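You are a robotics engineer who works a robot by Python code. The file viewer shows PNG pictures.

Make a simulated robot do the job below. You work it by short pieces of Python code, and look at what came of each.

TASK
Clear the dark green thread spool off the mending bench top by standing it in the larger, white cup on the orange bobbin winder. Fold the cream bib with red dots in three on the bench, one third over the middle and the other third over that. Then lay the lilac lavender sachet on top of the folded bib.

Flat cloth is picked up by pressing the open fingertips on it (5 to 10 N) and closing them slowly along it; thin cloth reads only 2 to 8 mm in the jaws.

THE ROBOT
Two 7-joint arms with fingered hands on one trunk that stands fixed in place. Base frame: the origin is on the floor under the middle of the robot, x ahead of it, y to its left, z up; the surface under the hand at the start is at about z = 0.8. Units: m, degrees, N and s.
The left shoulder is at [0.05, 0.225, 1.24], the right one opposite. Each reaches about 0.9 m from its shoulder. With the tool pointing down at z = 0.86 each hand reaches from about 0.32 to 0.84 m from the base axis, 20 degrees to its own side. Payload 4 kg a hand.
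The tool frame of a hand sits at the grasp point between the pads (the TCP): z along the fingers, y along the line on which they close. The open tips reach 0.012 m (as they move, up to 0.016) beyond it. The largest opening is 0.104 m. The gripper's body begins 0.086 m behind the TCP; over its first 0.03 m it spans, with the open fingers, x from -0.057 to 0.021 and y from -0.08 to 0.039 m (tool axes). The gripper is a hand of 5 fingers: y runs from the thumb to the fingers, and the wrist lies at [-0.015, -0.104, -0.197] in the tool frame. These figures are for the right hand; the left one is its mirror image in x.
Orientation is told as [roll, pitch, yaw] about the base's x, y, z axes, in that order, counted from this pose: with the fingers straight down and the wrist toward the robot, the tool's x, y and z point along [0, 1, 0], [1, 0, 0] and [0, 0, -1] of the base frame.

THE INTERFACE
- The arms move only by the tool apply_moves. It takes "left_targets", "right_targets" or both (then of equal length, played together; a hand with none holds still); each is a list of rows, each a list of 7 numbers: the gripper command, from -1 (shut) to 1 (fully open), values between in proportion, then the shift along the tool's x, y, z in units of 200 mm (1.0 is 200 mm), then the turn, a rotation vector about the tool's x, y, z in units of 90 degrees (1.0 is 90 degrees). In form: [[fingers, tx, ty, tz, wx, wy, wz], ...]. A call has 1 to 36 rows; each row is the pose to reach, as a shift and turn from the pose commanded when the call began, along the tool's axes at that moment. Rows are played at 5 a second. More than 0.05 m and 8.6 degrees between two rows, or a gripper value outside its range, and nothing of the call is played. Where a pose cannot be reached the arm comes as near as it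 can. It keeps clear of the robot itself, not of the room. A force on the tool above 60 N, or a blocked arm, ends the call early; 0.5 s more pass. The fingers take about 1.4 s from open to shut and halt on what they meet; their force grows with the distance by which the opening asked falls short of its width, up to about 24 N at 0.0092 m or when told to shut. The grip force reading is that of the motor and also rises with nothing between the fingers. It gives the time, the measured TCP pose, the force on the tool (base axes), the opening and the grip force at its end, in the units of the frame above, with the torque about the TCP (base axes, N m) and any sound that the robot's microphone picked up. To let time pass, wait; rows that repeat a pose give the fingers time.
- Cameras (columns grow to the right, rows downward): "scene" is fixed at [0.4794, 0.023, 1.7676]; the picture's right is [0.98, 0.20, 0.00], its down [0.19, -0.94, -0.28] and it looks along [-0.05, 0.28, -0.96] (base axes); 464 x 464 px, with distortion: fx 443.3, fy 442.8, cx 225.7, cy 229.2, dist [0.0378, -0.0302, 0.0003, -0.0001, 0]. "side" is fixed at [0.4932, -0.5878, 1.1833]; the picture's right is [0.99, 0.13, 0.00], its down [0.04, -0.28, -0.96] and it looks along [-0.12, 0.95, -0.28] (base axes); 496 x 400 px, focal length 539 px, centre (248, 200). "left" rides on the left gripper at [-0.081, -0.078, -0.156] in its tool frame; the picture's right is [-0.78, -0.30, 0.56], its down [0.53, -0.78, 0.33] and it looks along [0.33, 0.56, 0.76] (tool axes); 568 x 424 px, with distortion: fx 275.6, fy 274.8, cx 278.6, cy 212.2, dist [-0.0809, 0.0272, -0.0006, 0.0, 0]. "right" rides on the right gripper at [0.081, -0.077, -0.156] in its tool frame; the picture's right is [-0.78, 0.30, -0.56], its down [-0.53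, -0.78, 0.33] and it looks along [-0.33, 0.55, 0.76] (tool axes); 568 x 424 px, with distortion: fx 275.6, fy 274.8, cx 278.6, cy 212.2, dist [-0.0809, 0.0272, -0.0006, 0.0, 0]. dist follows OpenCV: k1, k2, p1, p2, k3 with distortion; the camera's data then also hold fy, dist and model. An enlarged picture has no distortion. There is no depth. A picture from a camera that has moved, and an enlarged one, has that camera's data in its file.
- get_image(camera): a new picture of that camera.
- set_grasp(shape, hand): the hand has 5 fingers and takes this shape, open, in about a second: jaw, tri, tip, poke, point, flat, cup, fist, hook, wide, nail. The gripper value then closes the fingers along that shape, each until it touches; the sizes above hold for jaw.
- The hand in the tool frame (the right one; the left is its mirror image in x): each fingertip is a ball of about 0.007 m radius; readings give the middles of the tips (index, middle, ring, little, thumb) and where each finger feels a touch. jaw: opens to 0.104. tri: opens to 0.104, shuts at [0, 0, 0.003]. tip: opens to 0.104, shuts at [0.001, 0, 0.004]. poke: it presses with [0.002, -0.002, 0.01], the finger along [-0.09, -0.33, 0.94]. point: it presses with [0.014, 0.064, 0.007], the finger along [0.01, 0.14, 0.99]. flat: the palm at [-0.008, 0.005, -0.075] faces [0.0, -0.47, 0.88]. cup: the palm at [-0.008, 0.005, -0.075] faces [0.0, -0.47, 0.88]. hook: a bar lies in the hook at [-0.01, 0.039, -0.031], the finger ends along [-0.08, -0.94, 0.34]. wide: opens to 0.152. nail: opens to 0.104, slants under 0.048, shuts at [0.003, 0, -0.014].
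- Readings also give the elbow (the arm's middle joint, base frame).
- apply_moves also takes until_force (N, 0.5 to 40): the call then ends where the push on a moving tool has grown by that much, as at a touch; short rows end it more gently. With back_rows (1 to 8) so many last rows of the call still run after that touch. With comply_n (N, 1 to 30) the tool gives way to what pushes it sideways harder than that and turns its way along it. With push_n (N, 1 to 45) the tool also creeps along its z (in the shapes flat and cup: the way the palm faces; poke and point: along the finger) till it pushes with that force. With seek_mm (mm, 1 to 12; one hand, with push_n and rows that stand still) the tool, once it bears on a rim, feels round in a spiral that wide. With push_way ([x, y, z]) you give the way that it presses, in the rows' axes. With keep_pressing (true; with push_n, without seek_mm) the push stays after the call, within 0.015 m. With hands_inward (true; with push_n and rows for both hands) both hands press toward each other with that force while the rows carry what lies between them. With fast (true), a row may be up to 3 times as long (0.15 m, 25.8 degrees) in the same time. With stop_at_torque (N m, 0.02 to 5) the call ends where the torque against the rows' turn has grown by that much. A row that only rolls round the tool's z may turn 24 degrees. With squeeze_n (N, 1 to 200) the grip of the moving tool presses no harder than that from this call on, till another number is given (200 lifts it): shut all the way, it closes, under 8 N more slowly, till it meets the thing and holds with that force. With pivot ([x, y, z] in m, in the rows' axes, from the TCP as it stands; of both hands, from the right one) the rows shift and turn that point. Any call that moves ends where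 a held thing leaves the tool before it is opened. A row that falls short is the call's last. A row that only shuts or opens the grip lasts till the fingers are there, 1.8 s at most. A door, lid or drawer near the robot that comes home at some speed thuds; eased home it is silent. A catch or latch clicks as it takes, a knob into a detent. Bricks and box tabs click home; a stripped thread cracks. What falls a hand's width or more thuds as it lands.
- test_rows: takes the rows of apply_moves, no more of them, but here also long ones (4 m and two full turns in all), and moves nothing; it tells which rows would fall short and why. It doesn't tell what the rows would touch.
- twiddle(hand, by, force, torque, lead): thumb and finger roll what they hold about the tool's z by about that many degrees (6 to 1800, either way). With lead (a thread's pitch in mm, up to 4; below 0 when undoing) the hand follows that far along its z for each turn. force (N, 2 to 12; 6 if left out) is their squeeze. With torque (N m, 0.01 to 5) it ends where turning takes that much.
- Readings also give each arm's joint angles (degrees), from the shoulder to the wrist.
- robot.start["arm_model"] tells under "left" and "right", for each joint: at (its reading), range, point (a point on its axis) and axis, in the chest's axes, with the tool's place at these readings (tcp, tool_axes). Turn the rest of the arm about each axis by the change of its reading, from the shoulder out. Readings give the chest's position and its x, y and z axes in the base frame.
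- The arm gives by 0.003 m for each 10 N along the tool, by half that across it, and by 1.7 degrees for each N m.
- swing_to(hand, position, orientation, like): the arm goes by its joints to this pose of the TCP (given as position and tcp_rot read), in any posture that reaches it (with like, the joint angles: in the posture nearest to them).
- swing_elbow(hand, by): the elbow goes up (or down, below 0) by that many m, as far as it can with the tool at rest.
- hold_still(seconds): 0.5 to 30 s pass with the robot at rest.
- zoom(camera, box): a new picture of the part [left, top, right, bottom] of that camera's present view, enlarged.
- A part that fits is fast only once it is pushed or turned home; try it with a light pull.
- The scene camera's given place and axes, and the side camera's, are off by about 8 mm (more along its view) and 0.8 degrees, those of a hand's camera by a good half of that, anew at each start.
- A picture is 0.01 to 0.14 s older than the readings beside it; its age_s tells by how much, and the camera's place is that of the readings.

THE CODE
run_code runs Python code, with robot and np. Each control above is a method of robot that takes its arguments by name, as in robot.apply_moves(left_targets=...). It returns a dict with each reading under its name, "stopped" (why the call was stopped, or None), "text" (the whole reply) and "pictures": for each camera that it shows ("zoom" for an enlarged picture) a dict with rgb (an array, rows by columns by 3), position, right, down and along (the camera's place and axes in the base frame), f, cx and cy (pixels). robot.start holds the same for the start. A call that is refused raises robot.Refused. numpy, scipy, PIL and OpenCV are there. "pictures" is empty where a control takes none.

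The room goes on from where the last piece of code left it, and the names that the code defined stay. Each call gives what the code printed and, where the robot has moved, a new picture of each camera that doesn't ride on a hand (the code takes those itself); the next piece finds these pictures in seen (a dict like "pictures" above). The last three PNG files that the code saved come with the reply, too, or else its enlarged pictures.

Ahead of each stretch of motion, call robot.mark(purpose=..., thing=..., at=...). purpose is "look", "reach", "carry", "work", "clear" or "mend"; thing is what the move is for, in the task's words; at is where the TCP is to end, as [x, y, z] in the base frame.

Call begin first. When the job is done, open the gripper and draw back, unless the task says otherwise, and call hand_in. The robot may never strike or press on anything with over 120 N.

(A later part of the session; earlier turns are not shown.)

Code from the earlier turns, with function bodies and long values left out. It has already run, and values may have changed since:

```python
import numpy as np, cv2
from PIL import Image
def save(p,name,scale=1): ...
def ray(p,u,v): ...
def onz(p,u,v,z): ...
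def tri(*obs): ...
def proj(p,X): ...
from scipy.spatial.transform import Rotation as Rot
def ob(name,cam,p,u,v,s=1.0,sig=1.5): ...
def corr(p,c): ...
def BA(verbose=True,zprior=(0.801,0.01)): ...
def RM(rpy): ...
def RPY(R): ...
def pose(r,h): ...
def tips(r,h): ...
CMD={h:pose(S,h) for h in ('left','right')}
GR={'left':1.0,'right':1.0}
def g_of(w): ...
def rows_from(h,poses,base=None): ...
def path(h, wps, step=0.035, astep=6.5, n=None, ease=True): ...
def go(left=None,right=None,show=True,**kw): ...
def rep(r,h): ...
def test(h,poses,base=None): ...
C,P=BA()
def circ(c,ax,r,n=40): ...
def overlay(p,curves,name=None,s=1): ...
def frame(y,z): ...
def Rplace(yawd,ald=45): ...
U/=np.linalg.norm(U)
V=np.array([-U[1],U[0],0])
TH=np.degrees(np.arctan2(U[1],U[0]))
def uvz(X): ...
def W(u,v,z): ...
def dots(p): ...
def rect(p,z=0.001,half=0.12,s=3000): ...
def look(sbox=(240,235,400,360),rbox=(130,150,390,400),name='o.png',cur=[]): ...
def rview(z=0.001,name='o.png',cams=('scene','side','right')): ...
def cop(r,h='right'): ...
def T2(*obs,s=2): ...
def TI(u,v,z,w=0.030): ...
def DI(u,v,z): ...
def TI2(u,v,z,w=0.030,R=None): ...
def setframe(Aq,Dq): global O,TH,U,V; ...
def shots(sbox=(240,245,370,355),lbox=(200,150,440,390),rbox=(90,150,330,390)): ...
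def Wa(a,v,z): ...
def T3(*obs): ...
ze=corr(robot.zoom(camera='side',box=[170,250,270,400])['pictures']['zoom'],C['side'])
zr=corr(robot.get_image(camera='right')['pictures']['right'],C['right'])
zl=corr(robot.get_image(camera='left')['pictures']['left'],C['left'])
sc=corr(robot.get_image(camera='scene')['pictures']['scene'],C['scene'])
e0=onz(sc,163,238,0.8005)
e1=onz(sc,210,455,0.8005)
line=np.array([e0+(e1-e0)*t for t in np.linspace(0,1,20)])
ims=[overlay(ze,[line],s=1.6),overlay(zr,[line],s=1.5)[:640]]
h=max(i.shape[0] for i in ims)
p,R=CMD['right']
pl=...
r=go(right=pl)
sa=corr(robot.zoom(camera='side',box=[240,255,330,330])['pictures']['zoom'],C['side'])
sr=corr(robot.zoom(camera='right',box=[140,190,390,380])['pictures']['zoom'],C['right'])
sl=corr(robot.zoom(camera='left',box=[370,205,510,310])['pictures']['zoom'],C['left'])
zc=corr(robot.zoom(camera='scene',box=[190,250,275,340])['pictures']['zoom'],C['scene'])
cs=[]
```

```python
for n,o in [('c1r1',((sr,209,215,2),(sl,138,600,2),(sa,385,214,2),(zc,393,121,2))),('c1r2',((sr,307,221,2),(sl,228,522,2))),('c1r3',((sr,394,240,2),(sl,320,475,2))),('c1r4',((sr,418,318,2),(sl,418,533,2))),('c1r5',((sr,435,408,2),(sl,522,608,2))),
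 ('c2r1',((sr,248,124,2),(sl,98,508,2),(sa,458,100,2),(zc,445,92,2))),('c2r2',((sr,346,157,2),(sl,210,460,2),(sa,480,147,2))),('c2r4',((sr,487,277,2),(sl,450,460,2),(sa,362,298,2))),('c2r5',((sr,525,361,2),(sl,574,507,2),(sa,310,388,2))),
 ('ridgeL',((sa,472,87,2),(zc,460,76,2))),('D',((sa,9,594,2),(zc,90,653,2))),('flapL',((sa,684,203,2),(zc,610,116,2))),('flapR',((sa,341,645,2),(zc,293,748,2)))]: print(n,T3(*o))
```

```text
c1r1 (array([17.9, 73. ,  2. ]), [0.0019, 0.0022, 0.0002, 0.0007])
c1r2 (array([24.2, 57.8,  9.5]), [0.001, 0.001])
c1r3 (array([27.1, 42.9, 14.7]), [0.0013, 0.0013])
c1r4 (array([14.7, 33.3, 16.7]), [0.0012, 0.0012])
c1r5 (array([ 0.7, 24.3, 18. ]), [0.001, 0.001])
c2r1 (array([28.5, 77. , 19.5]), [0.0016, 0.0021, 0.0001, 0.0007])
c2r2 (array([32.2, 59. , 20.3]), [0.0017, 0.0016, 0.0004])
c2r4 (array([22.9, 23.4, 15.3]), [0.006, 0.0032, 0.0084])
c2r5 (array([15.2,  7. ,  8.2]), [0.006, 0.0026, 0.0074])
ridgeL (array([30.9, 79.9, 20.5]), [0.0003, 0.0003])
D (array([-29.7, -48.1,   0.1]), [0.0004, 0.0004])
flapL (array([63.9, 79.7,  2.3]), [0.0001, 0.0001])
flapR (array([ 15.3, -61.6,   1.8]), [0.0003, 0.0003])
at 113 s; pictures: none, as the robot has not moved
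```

```python
CMD['left']=pose(r,'left');CMD['right']=pose(r,'right')
RL=RM([-25,0,TH]);oL=-RL@np.array([0,0,0.004])
robot.mark(purpose='mend',thing='cream bib with red dots',at=(Wa(0.034,0.06,0.0135)+oL).tolist())
n=13
pl_l=path('left',[(Wa(0.02,0.10,0.11)+oL,RM([-25,0,TH+3]),g_of(0.036)),(Wa(0.034,0.062,0.05)+oL,RL,g_of(0.03)),(Wa(0.034,0.06,0.0145)+oL,RL,g_of(0.028))],n=n)
pl_r=path('right',[(Wa(0.0,-0.022,0.06),RM([27,-4,TH-3]),g_of(0.04))],n=7)
print(robot.test_rows(left_targets=rows_from('left',pl_l),right_targets=rows_from('right',pl_r+pl_r[-1:]*(n-7)))['text'])
r=go(left=pl_l,right=pl_r)
print(uvz(tips(r,'left'))+[0.078,0,0])
sa,sl,sr=shots(sbox=(235,240,335,330),lbox=(200,170,460,400),rbox=(90,170,350,400))
```

```text
every row is in reach
left fingertips at the last pose, as now bent (base frame): [[0.484, 0.215, 0.815], [0.447, 0.241, 0.858], [0.442, 0.26, 0.859], [0.44, 0.274, 0.859], [0.419, 0.211, 0.816]]
right fingertips at the last pose, as now bent (base frame): [[0.45, 0.135, 0.861], [0.451, 0.12, 0.853], [0.451, 0.104, 0.85], [0.453, 0.084, 0.853], [0.397, 0.128, 0.855]]
left t 115.9 stop None pos [0.4515, 0.2144, 0.8177] rot [-25.0, 0.3, 3.5] F [-0.1, 0.1, -0.2] w 0.0298 gf 0.1 elbow [0.0985, 0.5175, 1.0581]
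right t 115.9 stop None pos [0.4231, 0.1283, 0.861] rot [27.0, -4.0, 0.7] F [-0.9, 0.4, 0.8] w 0.0386 gf 0.0 elbow [0.2994, -0.3039, 1.0066]
[[0.0562 0.0599 0.0126]
 [0.0309 0.0902 0.0558]
 [0.0283 0.1079 0.057 ]
 [0.0268 0.1204 0.0571]
 [0.0123 0.0603 0.0157]]
at 116 s; pictures: scene, side, s.png, l.png, r.png
```

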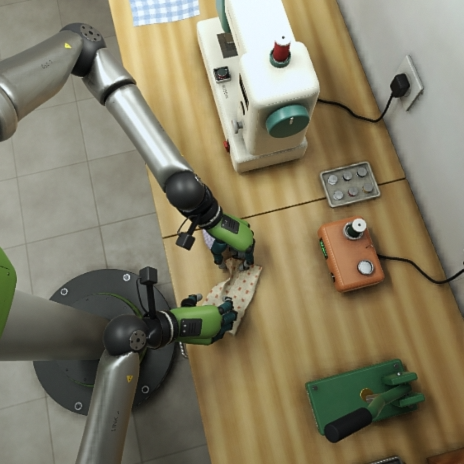

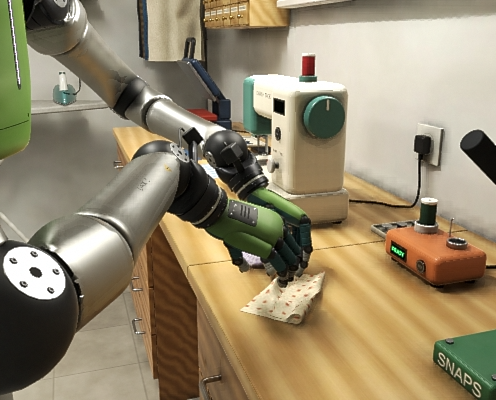

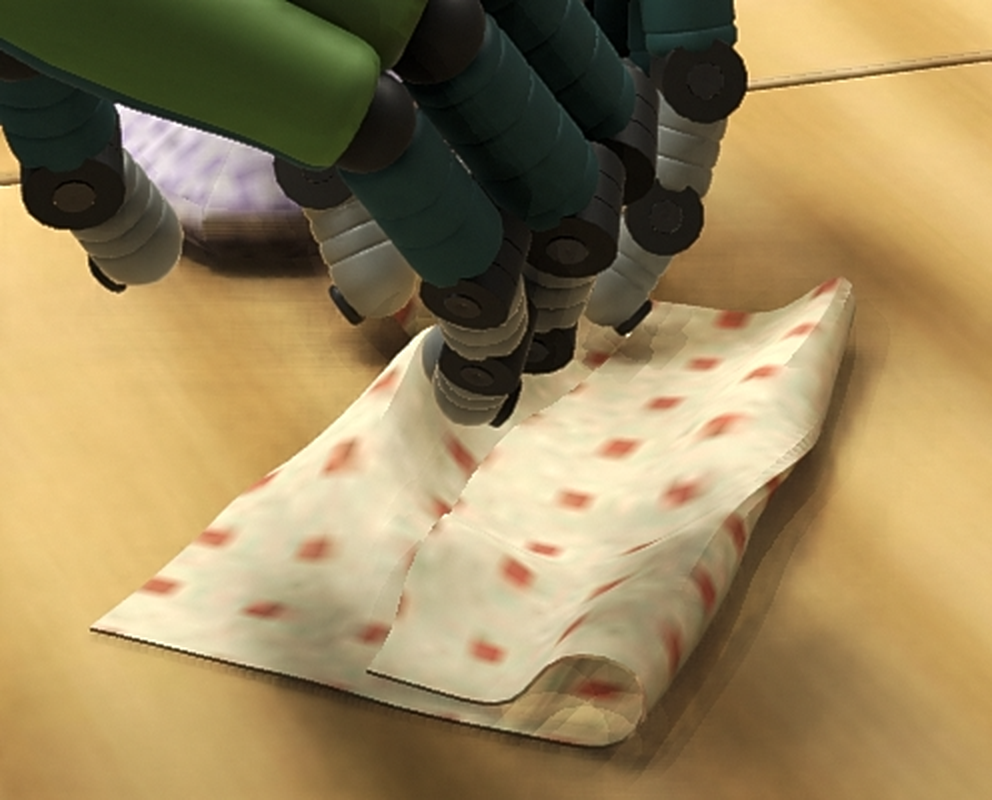

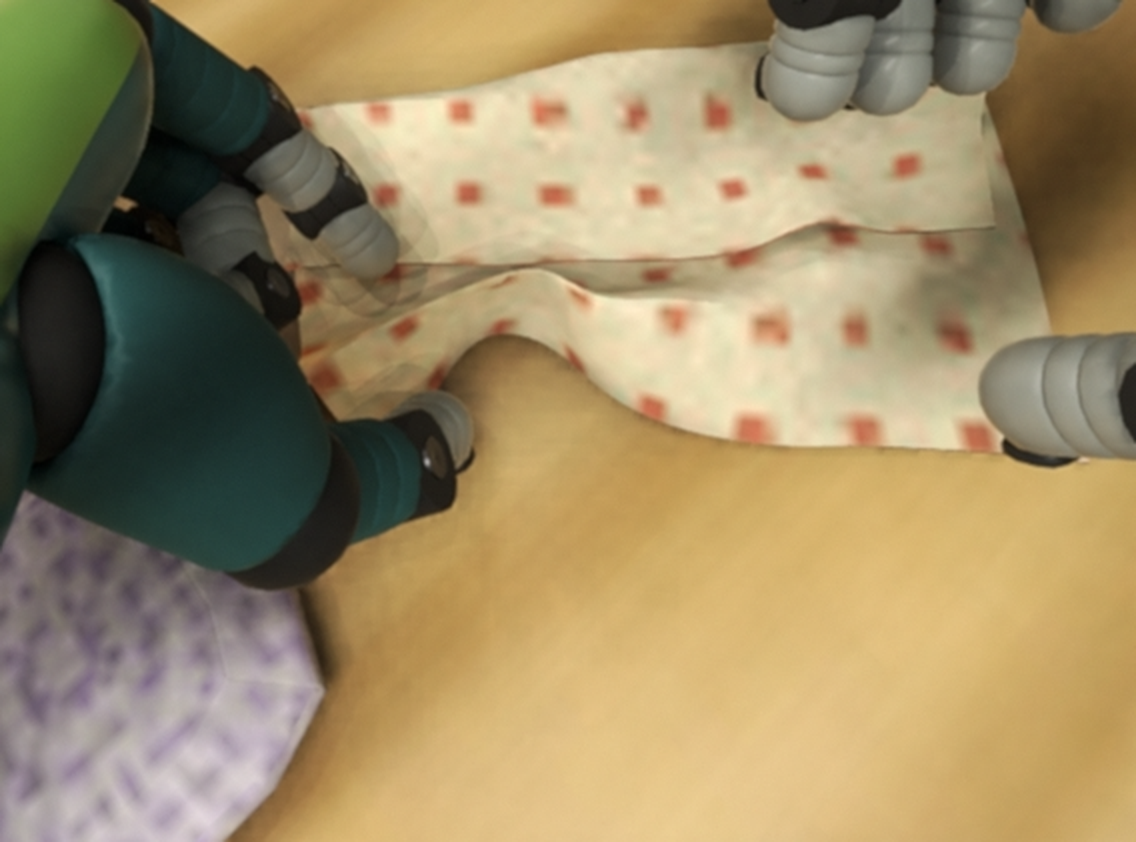

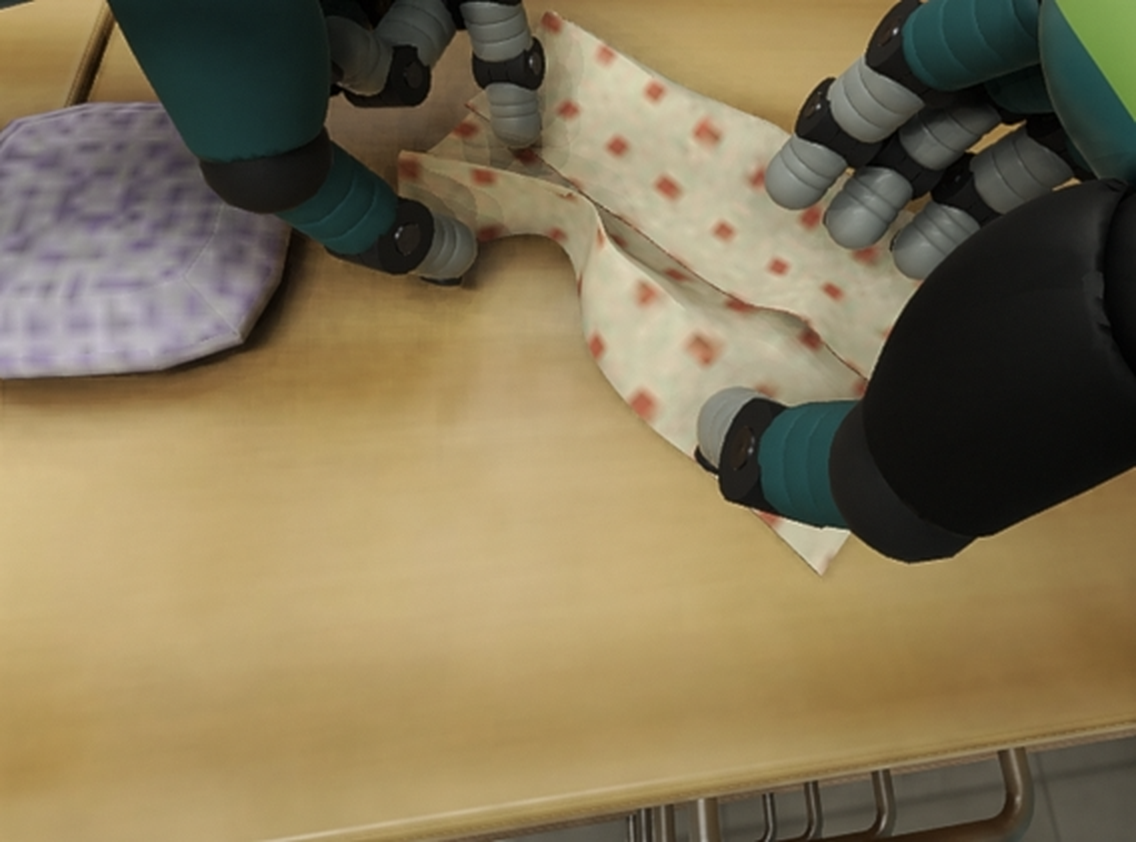

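```python
CMD['left']=pose(r,'left');p,R=CMD['left']
r=go(left=[(p,R,-1)],squeeze_n=10)
RL=RM([-35,0,TH]);oL=-RL@np.array([0,0,0.004])
r=go(left=path('left',[(Wa(0.036,0.068,0.045)+oL,RL,-1)],n=6))
print(uvz(tips(r,'left'))[[0,4]]+[0.078,0,0])
sa,sl,sr=shots(sbox=(235,240,335,330),lbox=(200,170,480,410),rbox=(90,150,350,390))
```

```text
left t 117.6 stop None pos [0.4518, 0.2145, 0.8182] rot [-25.0, 0.3, 3.5] F [-0.5, -0.5, 0.7] w 0.0001 gf 0.1 elbow [0.0985, 0.5175, 1.0581]
left t 119.6 stop None pos [0.4516, 0.2212, 0.8511] rot [-35.1, -0.4, 3.6] F [-1.3, 0.1, -0.1] w 0.0001 gf 10.2 elbow [0.0884, 0.5398, 1.089]
[[0.0392 0.0633 0.049 ]
 [0.0281 0.0701 0.0456]]
at 120 s; pictures: scene, side, s.png, l.png, r.png
```

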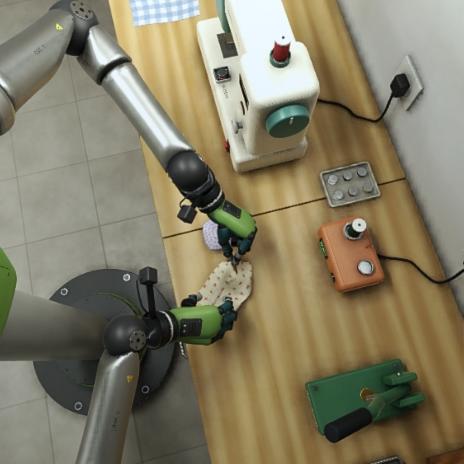

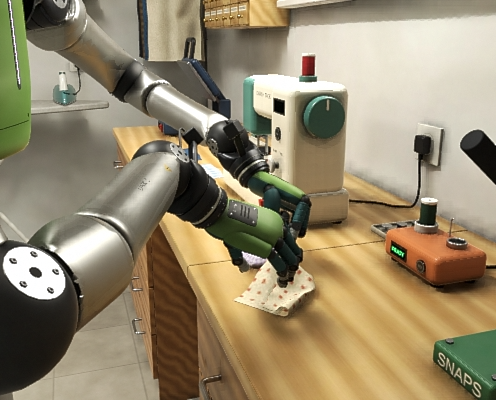

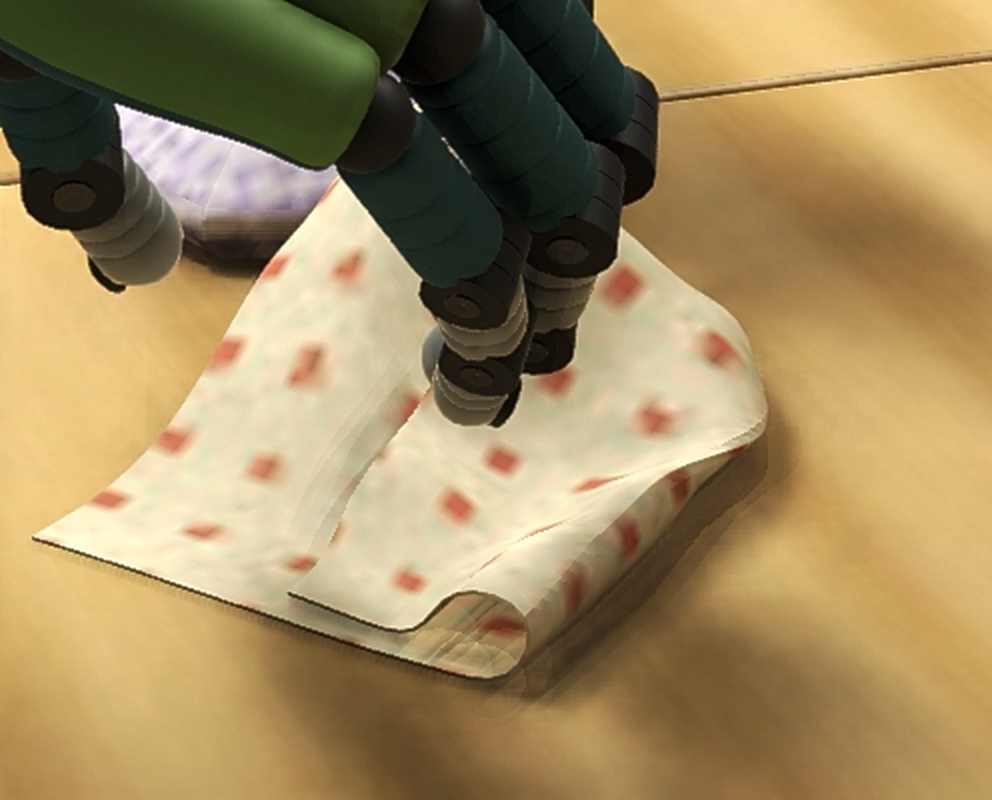

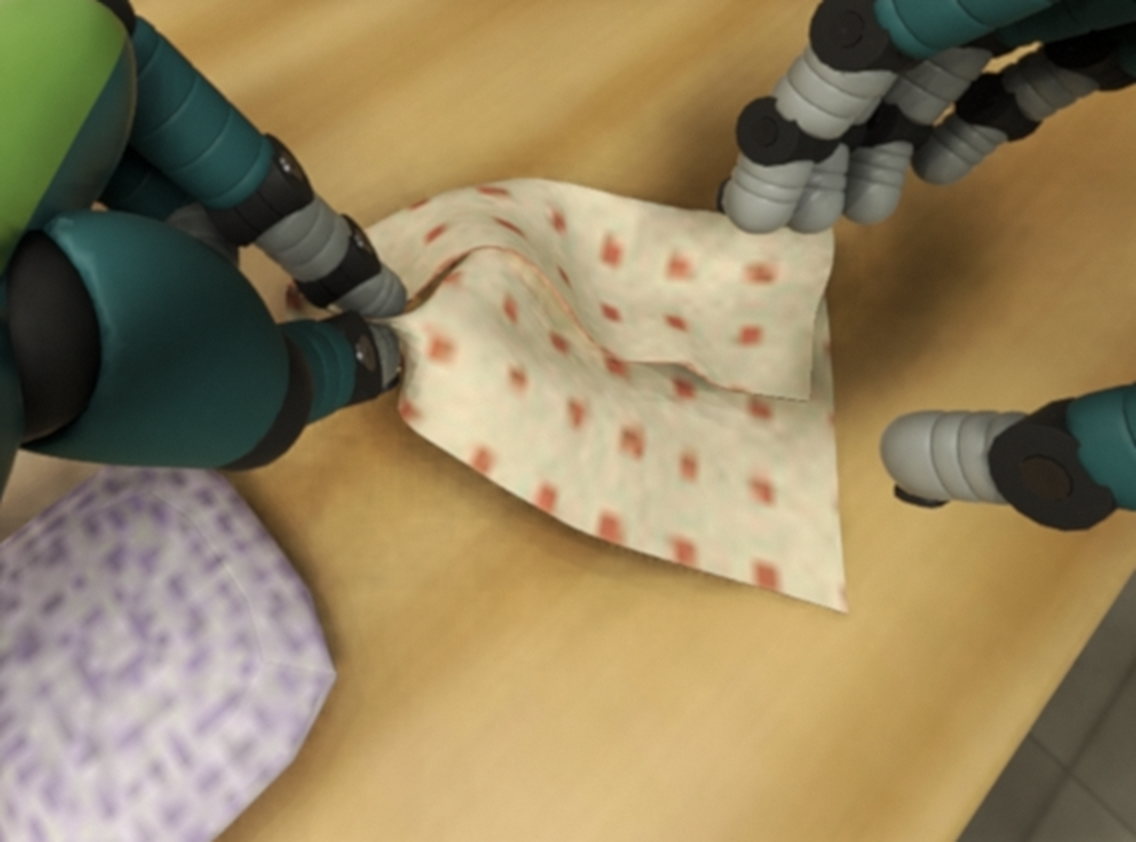

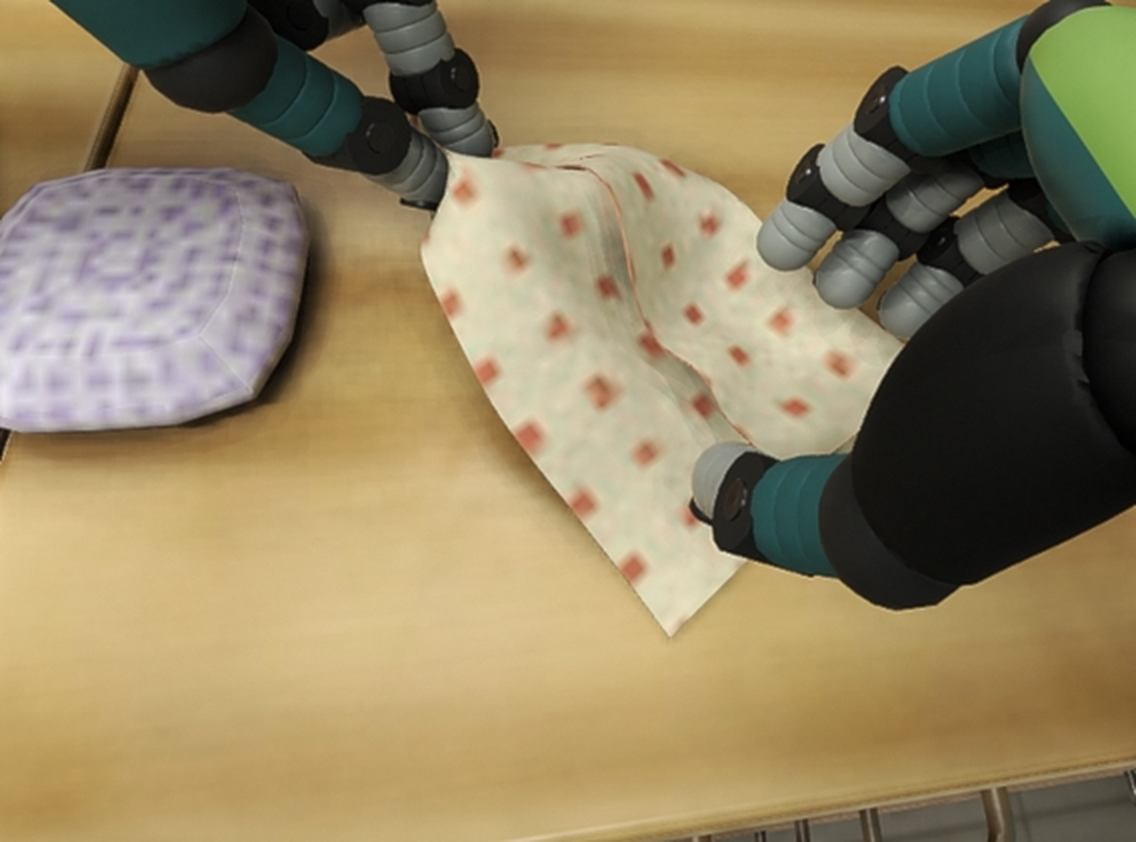

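```python
for n,o in [('r4',((sa,330,187,2),(sl,483,460,2),(sr,450,303,2))),('r5',((sa,274,267,2),(sl,546,497,2),(sr,486,371,2))),('r6',((sa,226,353,2),(sl,610,526,2),(sr,529,437,2))),('r7',((sa,173,440,2),(sl,683,551,2),(sr,581,502,2))),('r8',((sa,108,500,2),(sl,765,575,2),(sr,632,567,2))),('D',((sa,32,539,2),(sl,848,612,2),(sr,671,637,2))),
 ('c2r5',((sa,349,267,2),(sl,577,412,2),(sr,557,326,2))),('c2r6',((sa,307,366,2),(sl,632,441,2),(sr,600,391,2))),('c2r7',((sa,264,467,2),(sl,689,466,2),(sr,647,453,2))),('c3r6',((sa,406,409,2),(sl,617,367,2),(sr,651,344,2))),('flapR',((sa,287,592,2),(sl,808,400,2)))]: print(n,T3(*o),T3(o[0],o[-1])[0])
rview(z=0.001,cams=('scene','left','right'))
```

```text
r4 (array([ 5.2, 52.9, 35.4]), [0.0009, 0.0009, 0.0017]) [ 5.4 52.  36.2]
r5 (array([-3.7, 41. , 25. ]), [0.0014, 0.0008, 0.0019]) [-3.6 40.1 25.7]
r6 (array([-11.5,  27.5,  14.2]), [0.0012, 0.0007, 0.0018]) [-11.3  26.8  14.8]
r7 (array([-19.7,  11.5,   5. ]), [0.0012, 0.001, 0.002]) [-19.4  10.8   5.6]
r8 (array([-29.5,  -4.9,   1.4]), [0.0013, 0.001, 0.0021]) [-29.2  -5.7   2. ]
D (array([-41.4, -18.5,   0.5]), [0.0011, 0.0012, 0.0022]) [-40.9 -19.3   1.1]
c2r5 (array([ 9.7, 28.8, 31. ]), [0.0011, 0.0009, 0.0019]) [ 9.9 28.1 31.6]
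c2r6 (array([ 3.1, 15.5, 18.1]), [0.0011, 0.0009, 0.0019]) [ 3.3 14.8 18.7]
c2r7 (array([-3.5,  0.7,  5.8]), [0.001, 0.0012, 0.002]) [-3.2 -0.2  6.6]
c3r6 (array([21. ,  8.7, 14.1]), [0.0017, 0.001, 0.0023]) [21.   7.6 15. ]
flapR (array([  1.3, -36.5,   1.8]), [0.0002, 0.0002]) [  1.3 -36.5   1.8]
at 120 s; pictures: o.png
```

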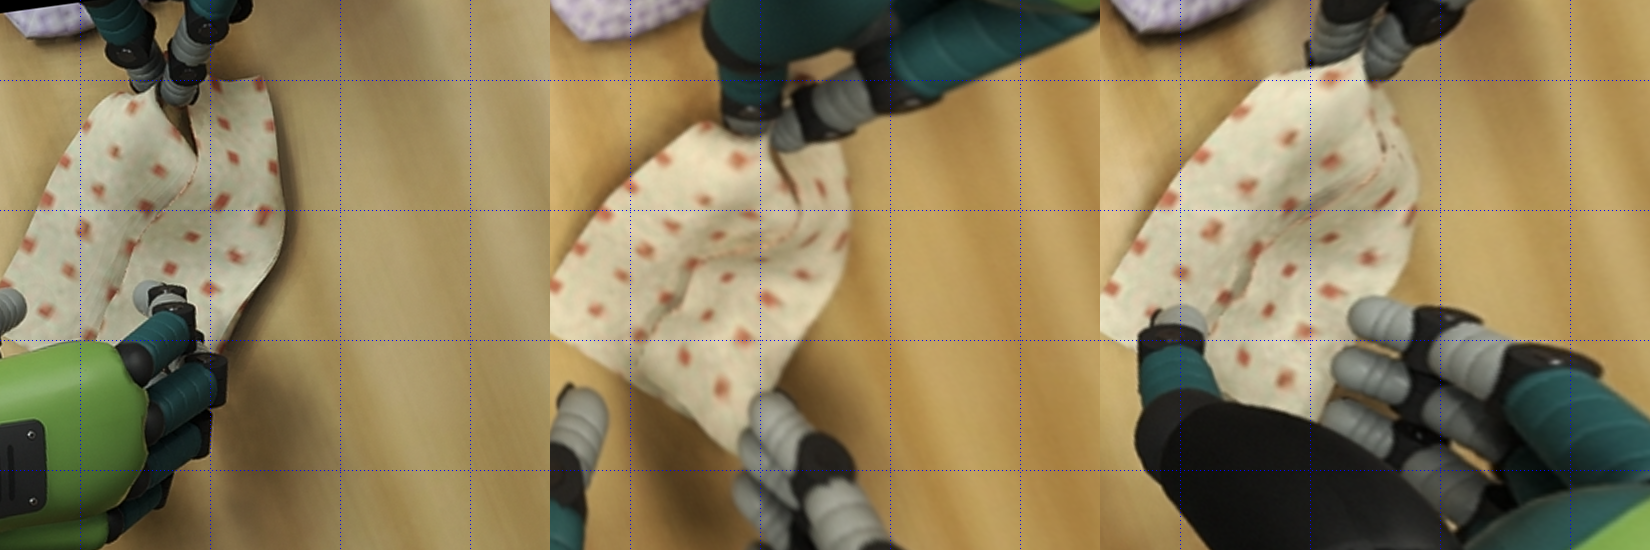

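```python
CMD['right']=pose(r,'right')
RS=RM([25,-35,TH-30]);Ul=Rot.from_euler('z',-33,degrees=True).apply(U)
E=Wa(-0.008,0.0395,0.0)
def TT(th,R,w): return th-R@np.array([0,-(w/2+0.007),0.003])
w=0.036;g=g_of(w)
T0=E-Ul*0.015+[0,0,0.0135];T1=E+Ul*0.008+[0,0,0.0135]
robot.mark(purpose='mend',thing='cream bib with red dots',at=TT(T1,RS,w).tolist())
pl=path('right',[(TT(T0-Ul*0.008-V*0.008+[0,0,0.028],RM([25,-25,TH-22]),w),RM([25,-25,TH-22]),g),(TT(T0,RS,w),RS,g)],step=0.014,astep=6)
test('right',pl+[(TT(T1,RS,w),RS,g)])
for nm,pt in [('wrist',[-0.015,-0.104,-0.197]),('cam',[0.081,-0.077,-0.156]),('little',[-0.043,0.028,-0.012]),('ring',[-0.027,0.026,0]),('body',[-0.057,-0.08,-0.116])]:
    print(nm,uvz(TT(T1,RS,w)+RS@pt)+[0.078,0,0])
r=go(right=pl)
print(uvz(tips(r,'right'))+[0.078,0,0],uvz(T0)+[0.078,0,0])
sa,sl,sr=shots(sbox=(225,240,325,330),lbox=(220,190,500,420),rbox=(90,150,350,390))
```

```text
every row is in reach
right fingertips at the last pose, as now bent (base frame): [[0.457, 0.171, 0.844], [0.454, 0.156, 0.838], [0.449, 0.14, 0.836], [0.44, 0.123, 0.841], [0.415, 0.186, 0.811]]
wrist [-0.1933  0.0327  0.1115]
cam [-0.1237  0.113   0.1298]
little [ 0.0159 -0.0271  0.0401]
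ring [ 0.0263 -0.0105  0.0356]
body [-0.1329 -0.0066  0.0506]
right t 122.1 stop None pos [0.4142, 0.1851, 0.829] rot [24.9, -34.9, -26.3] F [-0.3, 0.3, -0.7] w 0.0366 gf 0.0 elbow [0.2212, -0.1486, 0.9437]
[[ 0.0176  0.0297  0.0413]
 [ 0.0137  0.0148  0.0361]
 [ 0.0069 -0.0008  0.034 ]
 [-0.0033 -0.0162  0.0386]
 [-0.0208  0.0452  0.0115]] [-0.0206  0.0477  0.0135]
at 122 s; pictures: scene, side, s.png, l.png, r.png
```

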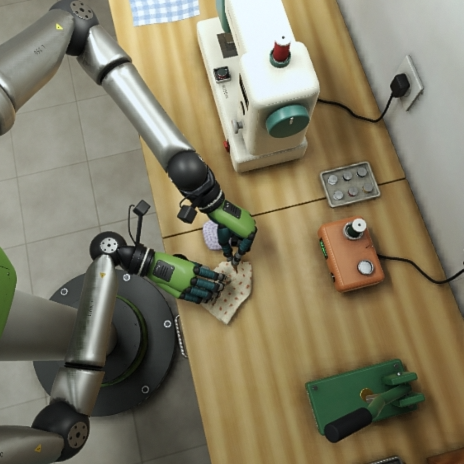

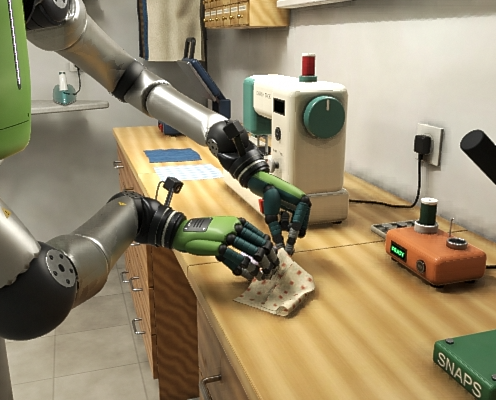

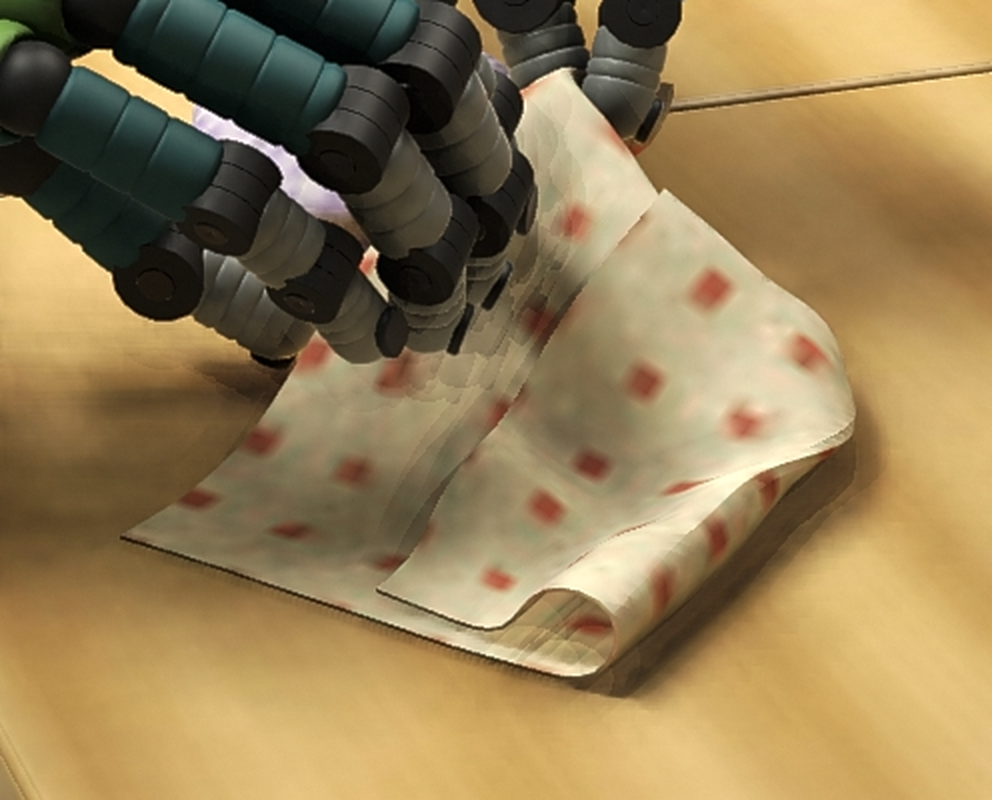

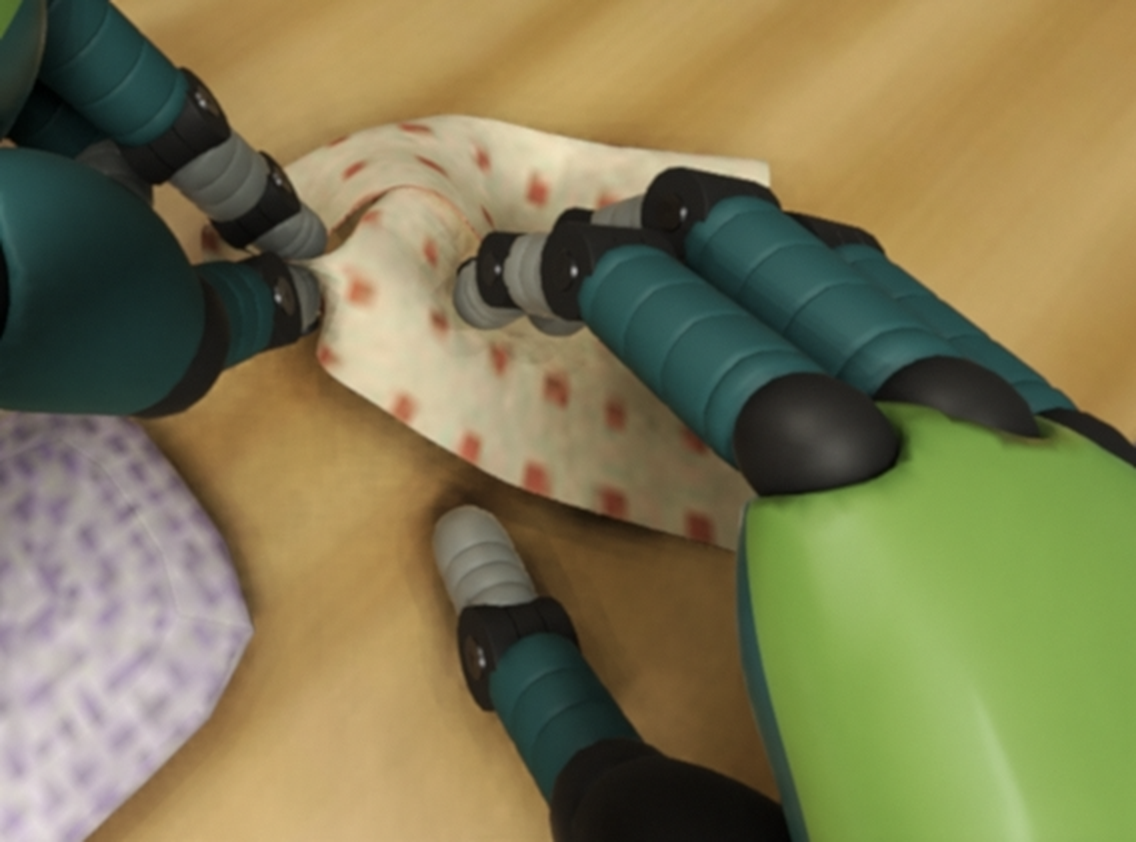

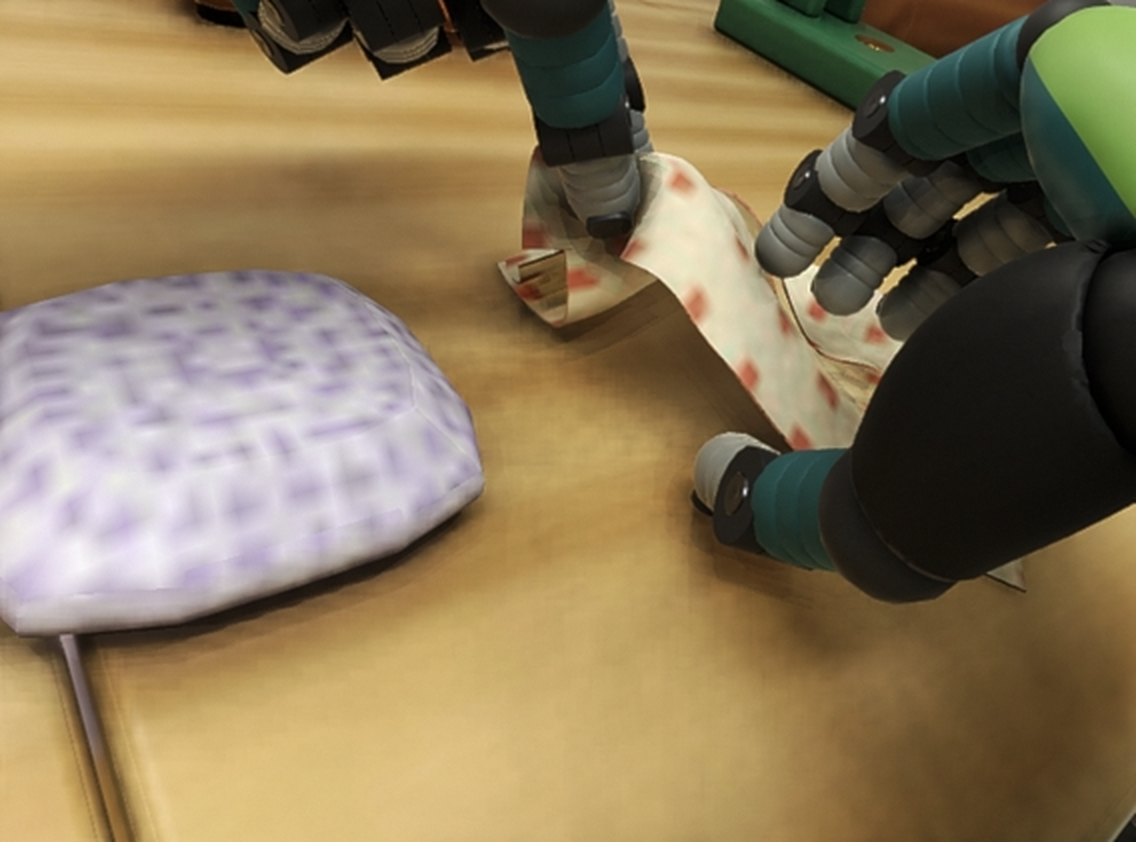

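```python
sa,sl,sr=shots(sbox=(220,235,370,355))
```

```text
at 122 s; pictures: s.png, l.png, r.png
```

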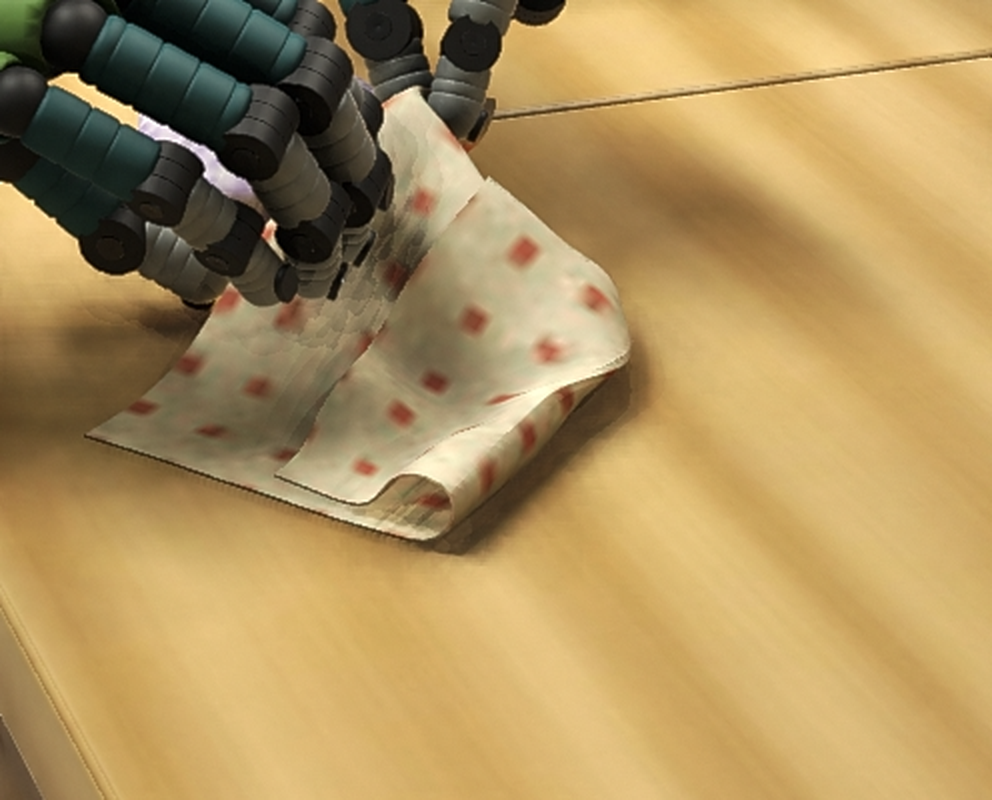

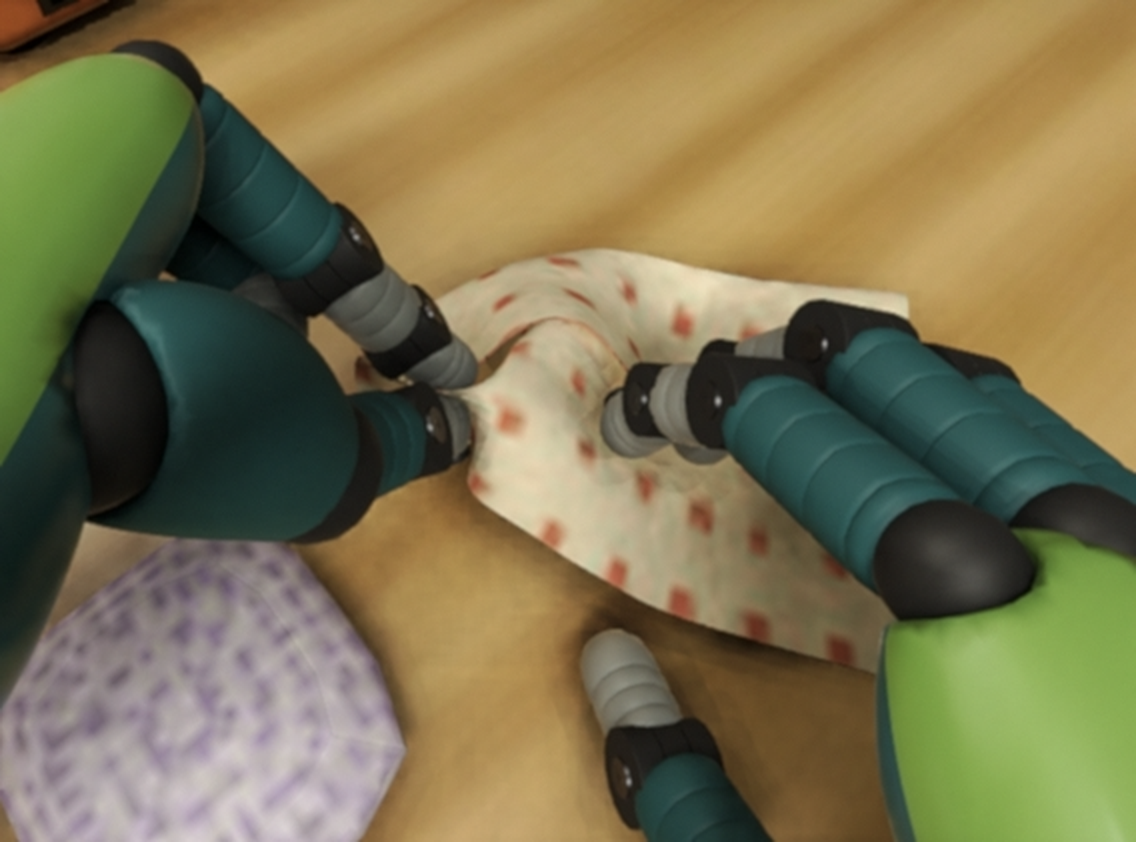

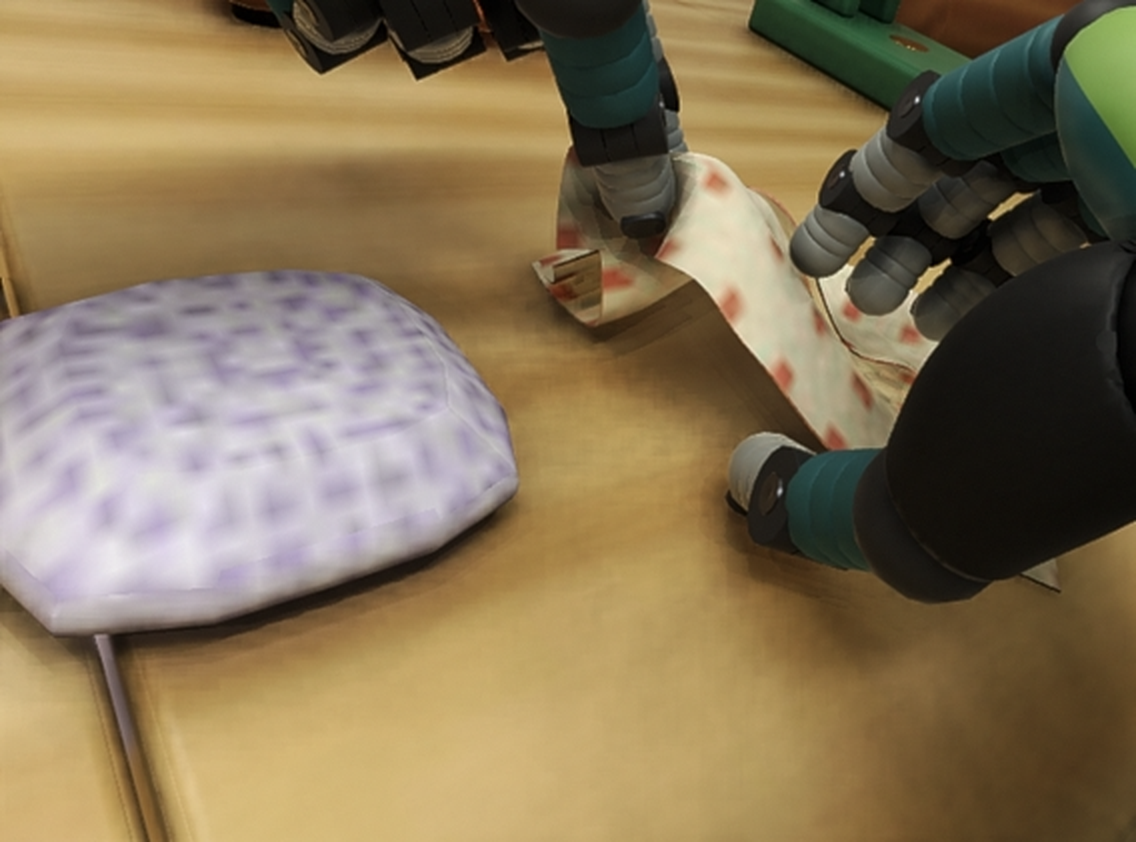

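```python
T1b=T1+Ul*0.002
p=TT(T1b,RS,0.036)
robot.mark(purpose='reach',thing='cream bib with red dots',at=list(map(float,p)))
r=go(right=path('right',[(p,RS,GR['right'])],n=4))
print(np.round((np.array([uvz(t) for t in tips(r,'right')])+[0.078,0,0])*1000,1))
sa,sl,sr=shots(sbox=(220,235,370,355))
```

```text
right t 123.2 stop None pos [0.4365, 0.174, 0.8302] rot [25.1, -35.2, -26.5] F [0.0, -0.4, -0.6] w 0.0366 gf 0.0 elbow [0.2185, -0.1621, 0.9388]
[[ 39.1  17.2  42.7]
 [ 35.2   2.4  37.4]
 [ 28.4 -13.2  35.3]
 [ 18.2 -28.7  39.9]
 [  0.9  32.8  12.6]]
at 123 s; pictures: scene, side, s.png, l.png, r.png
```

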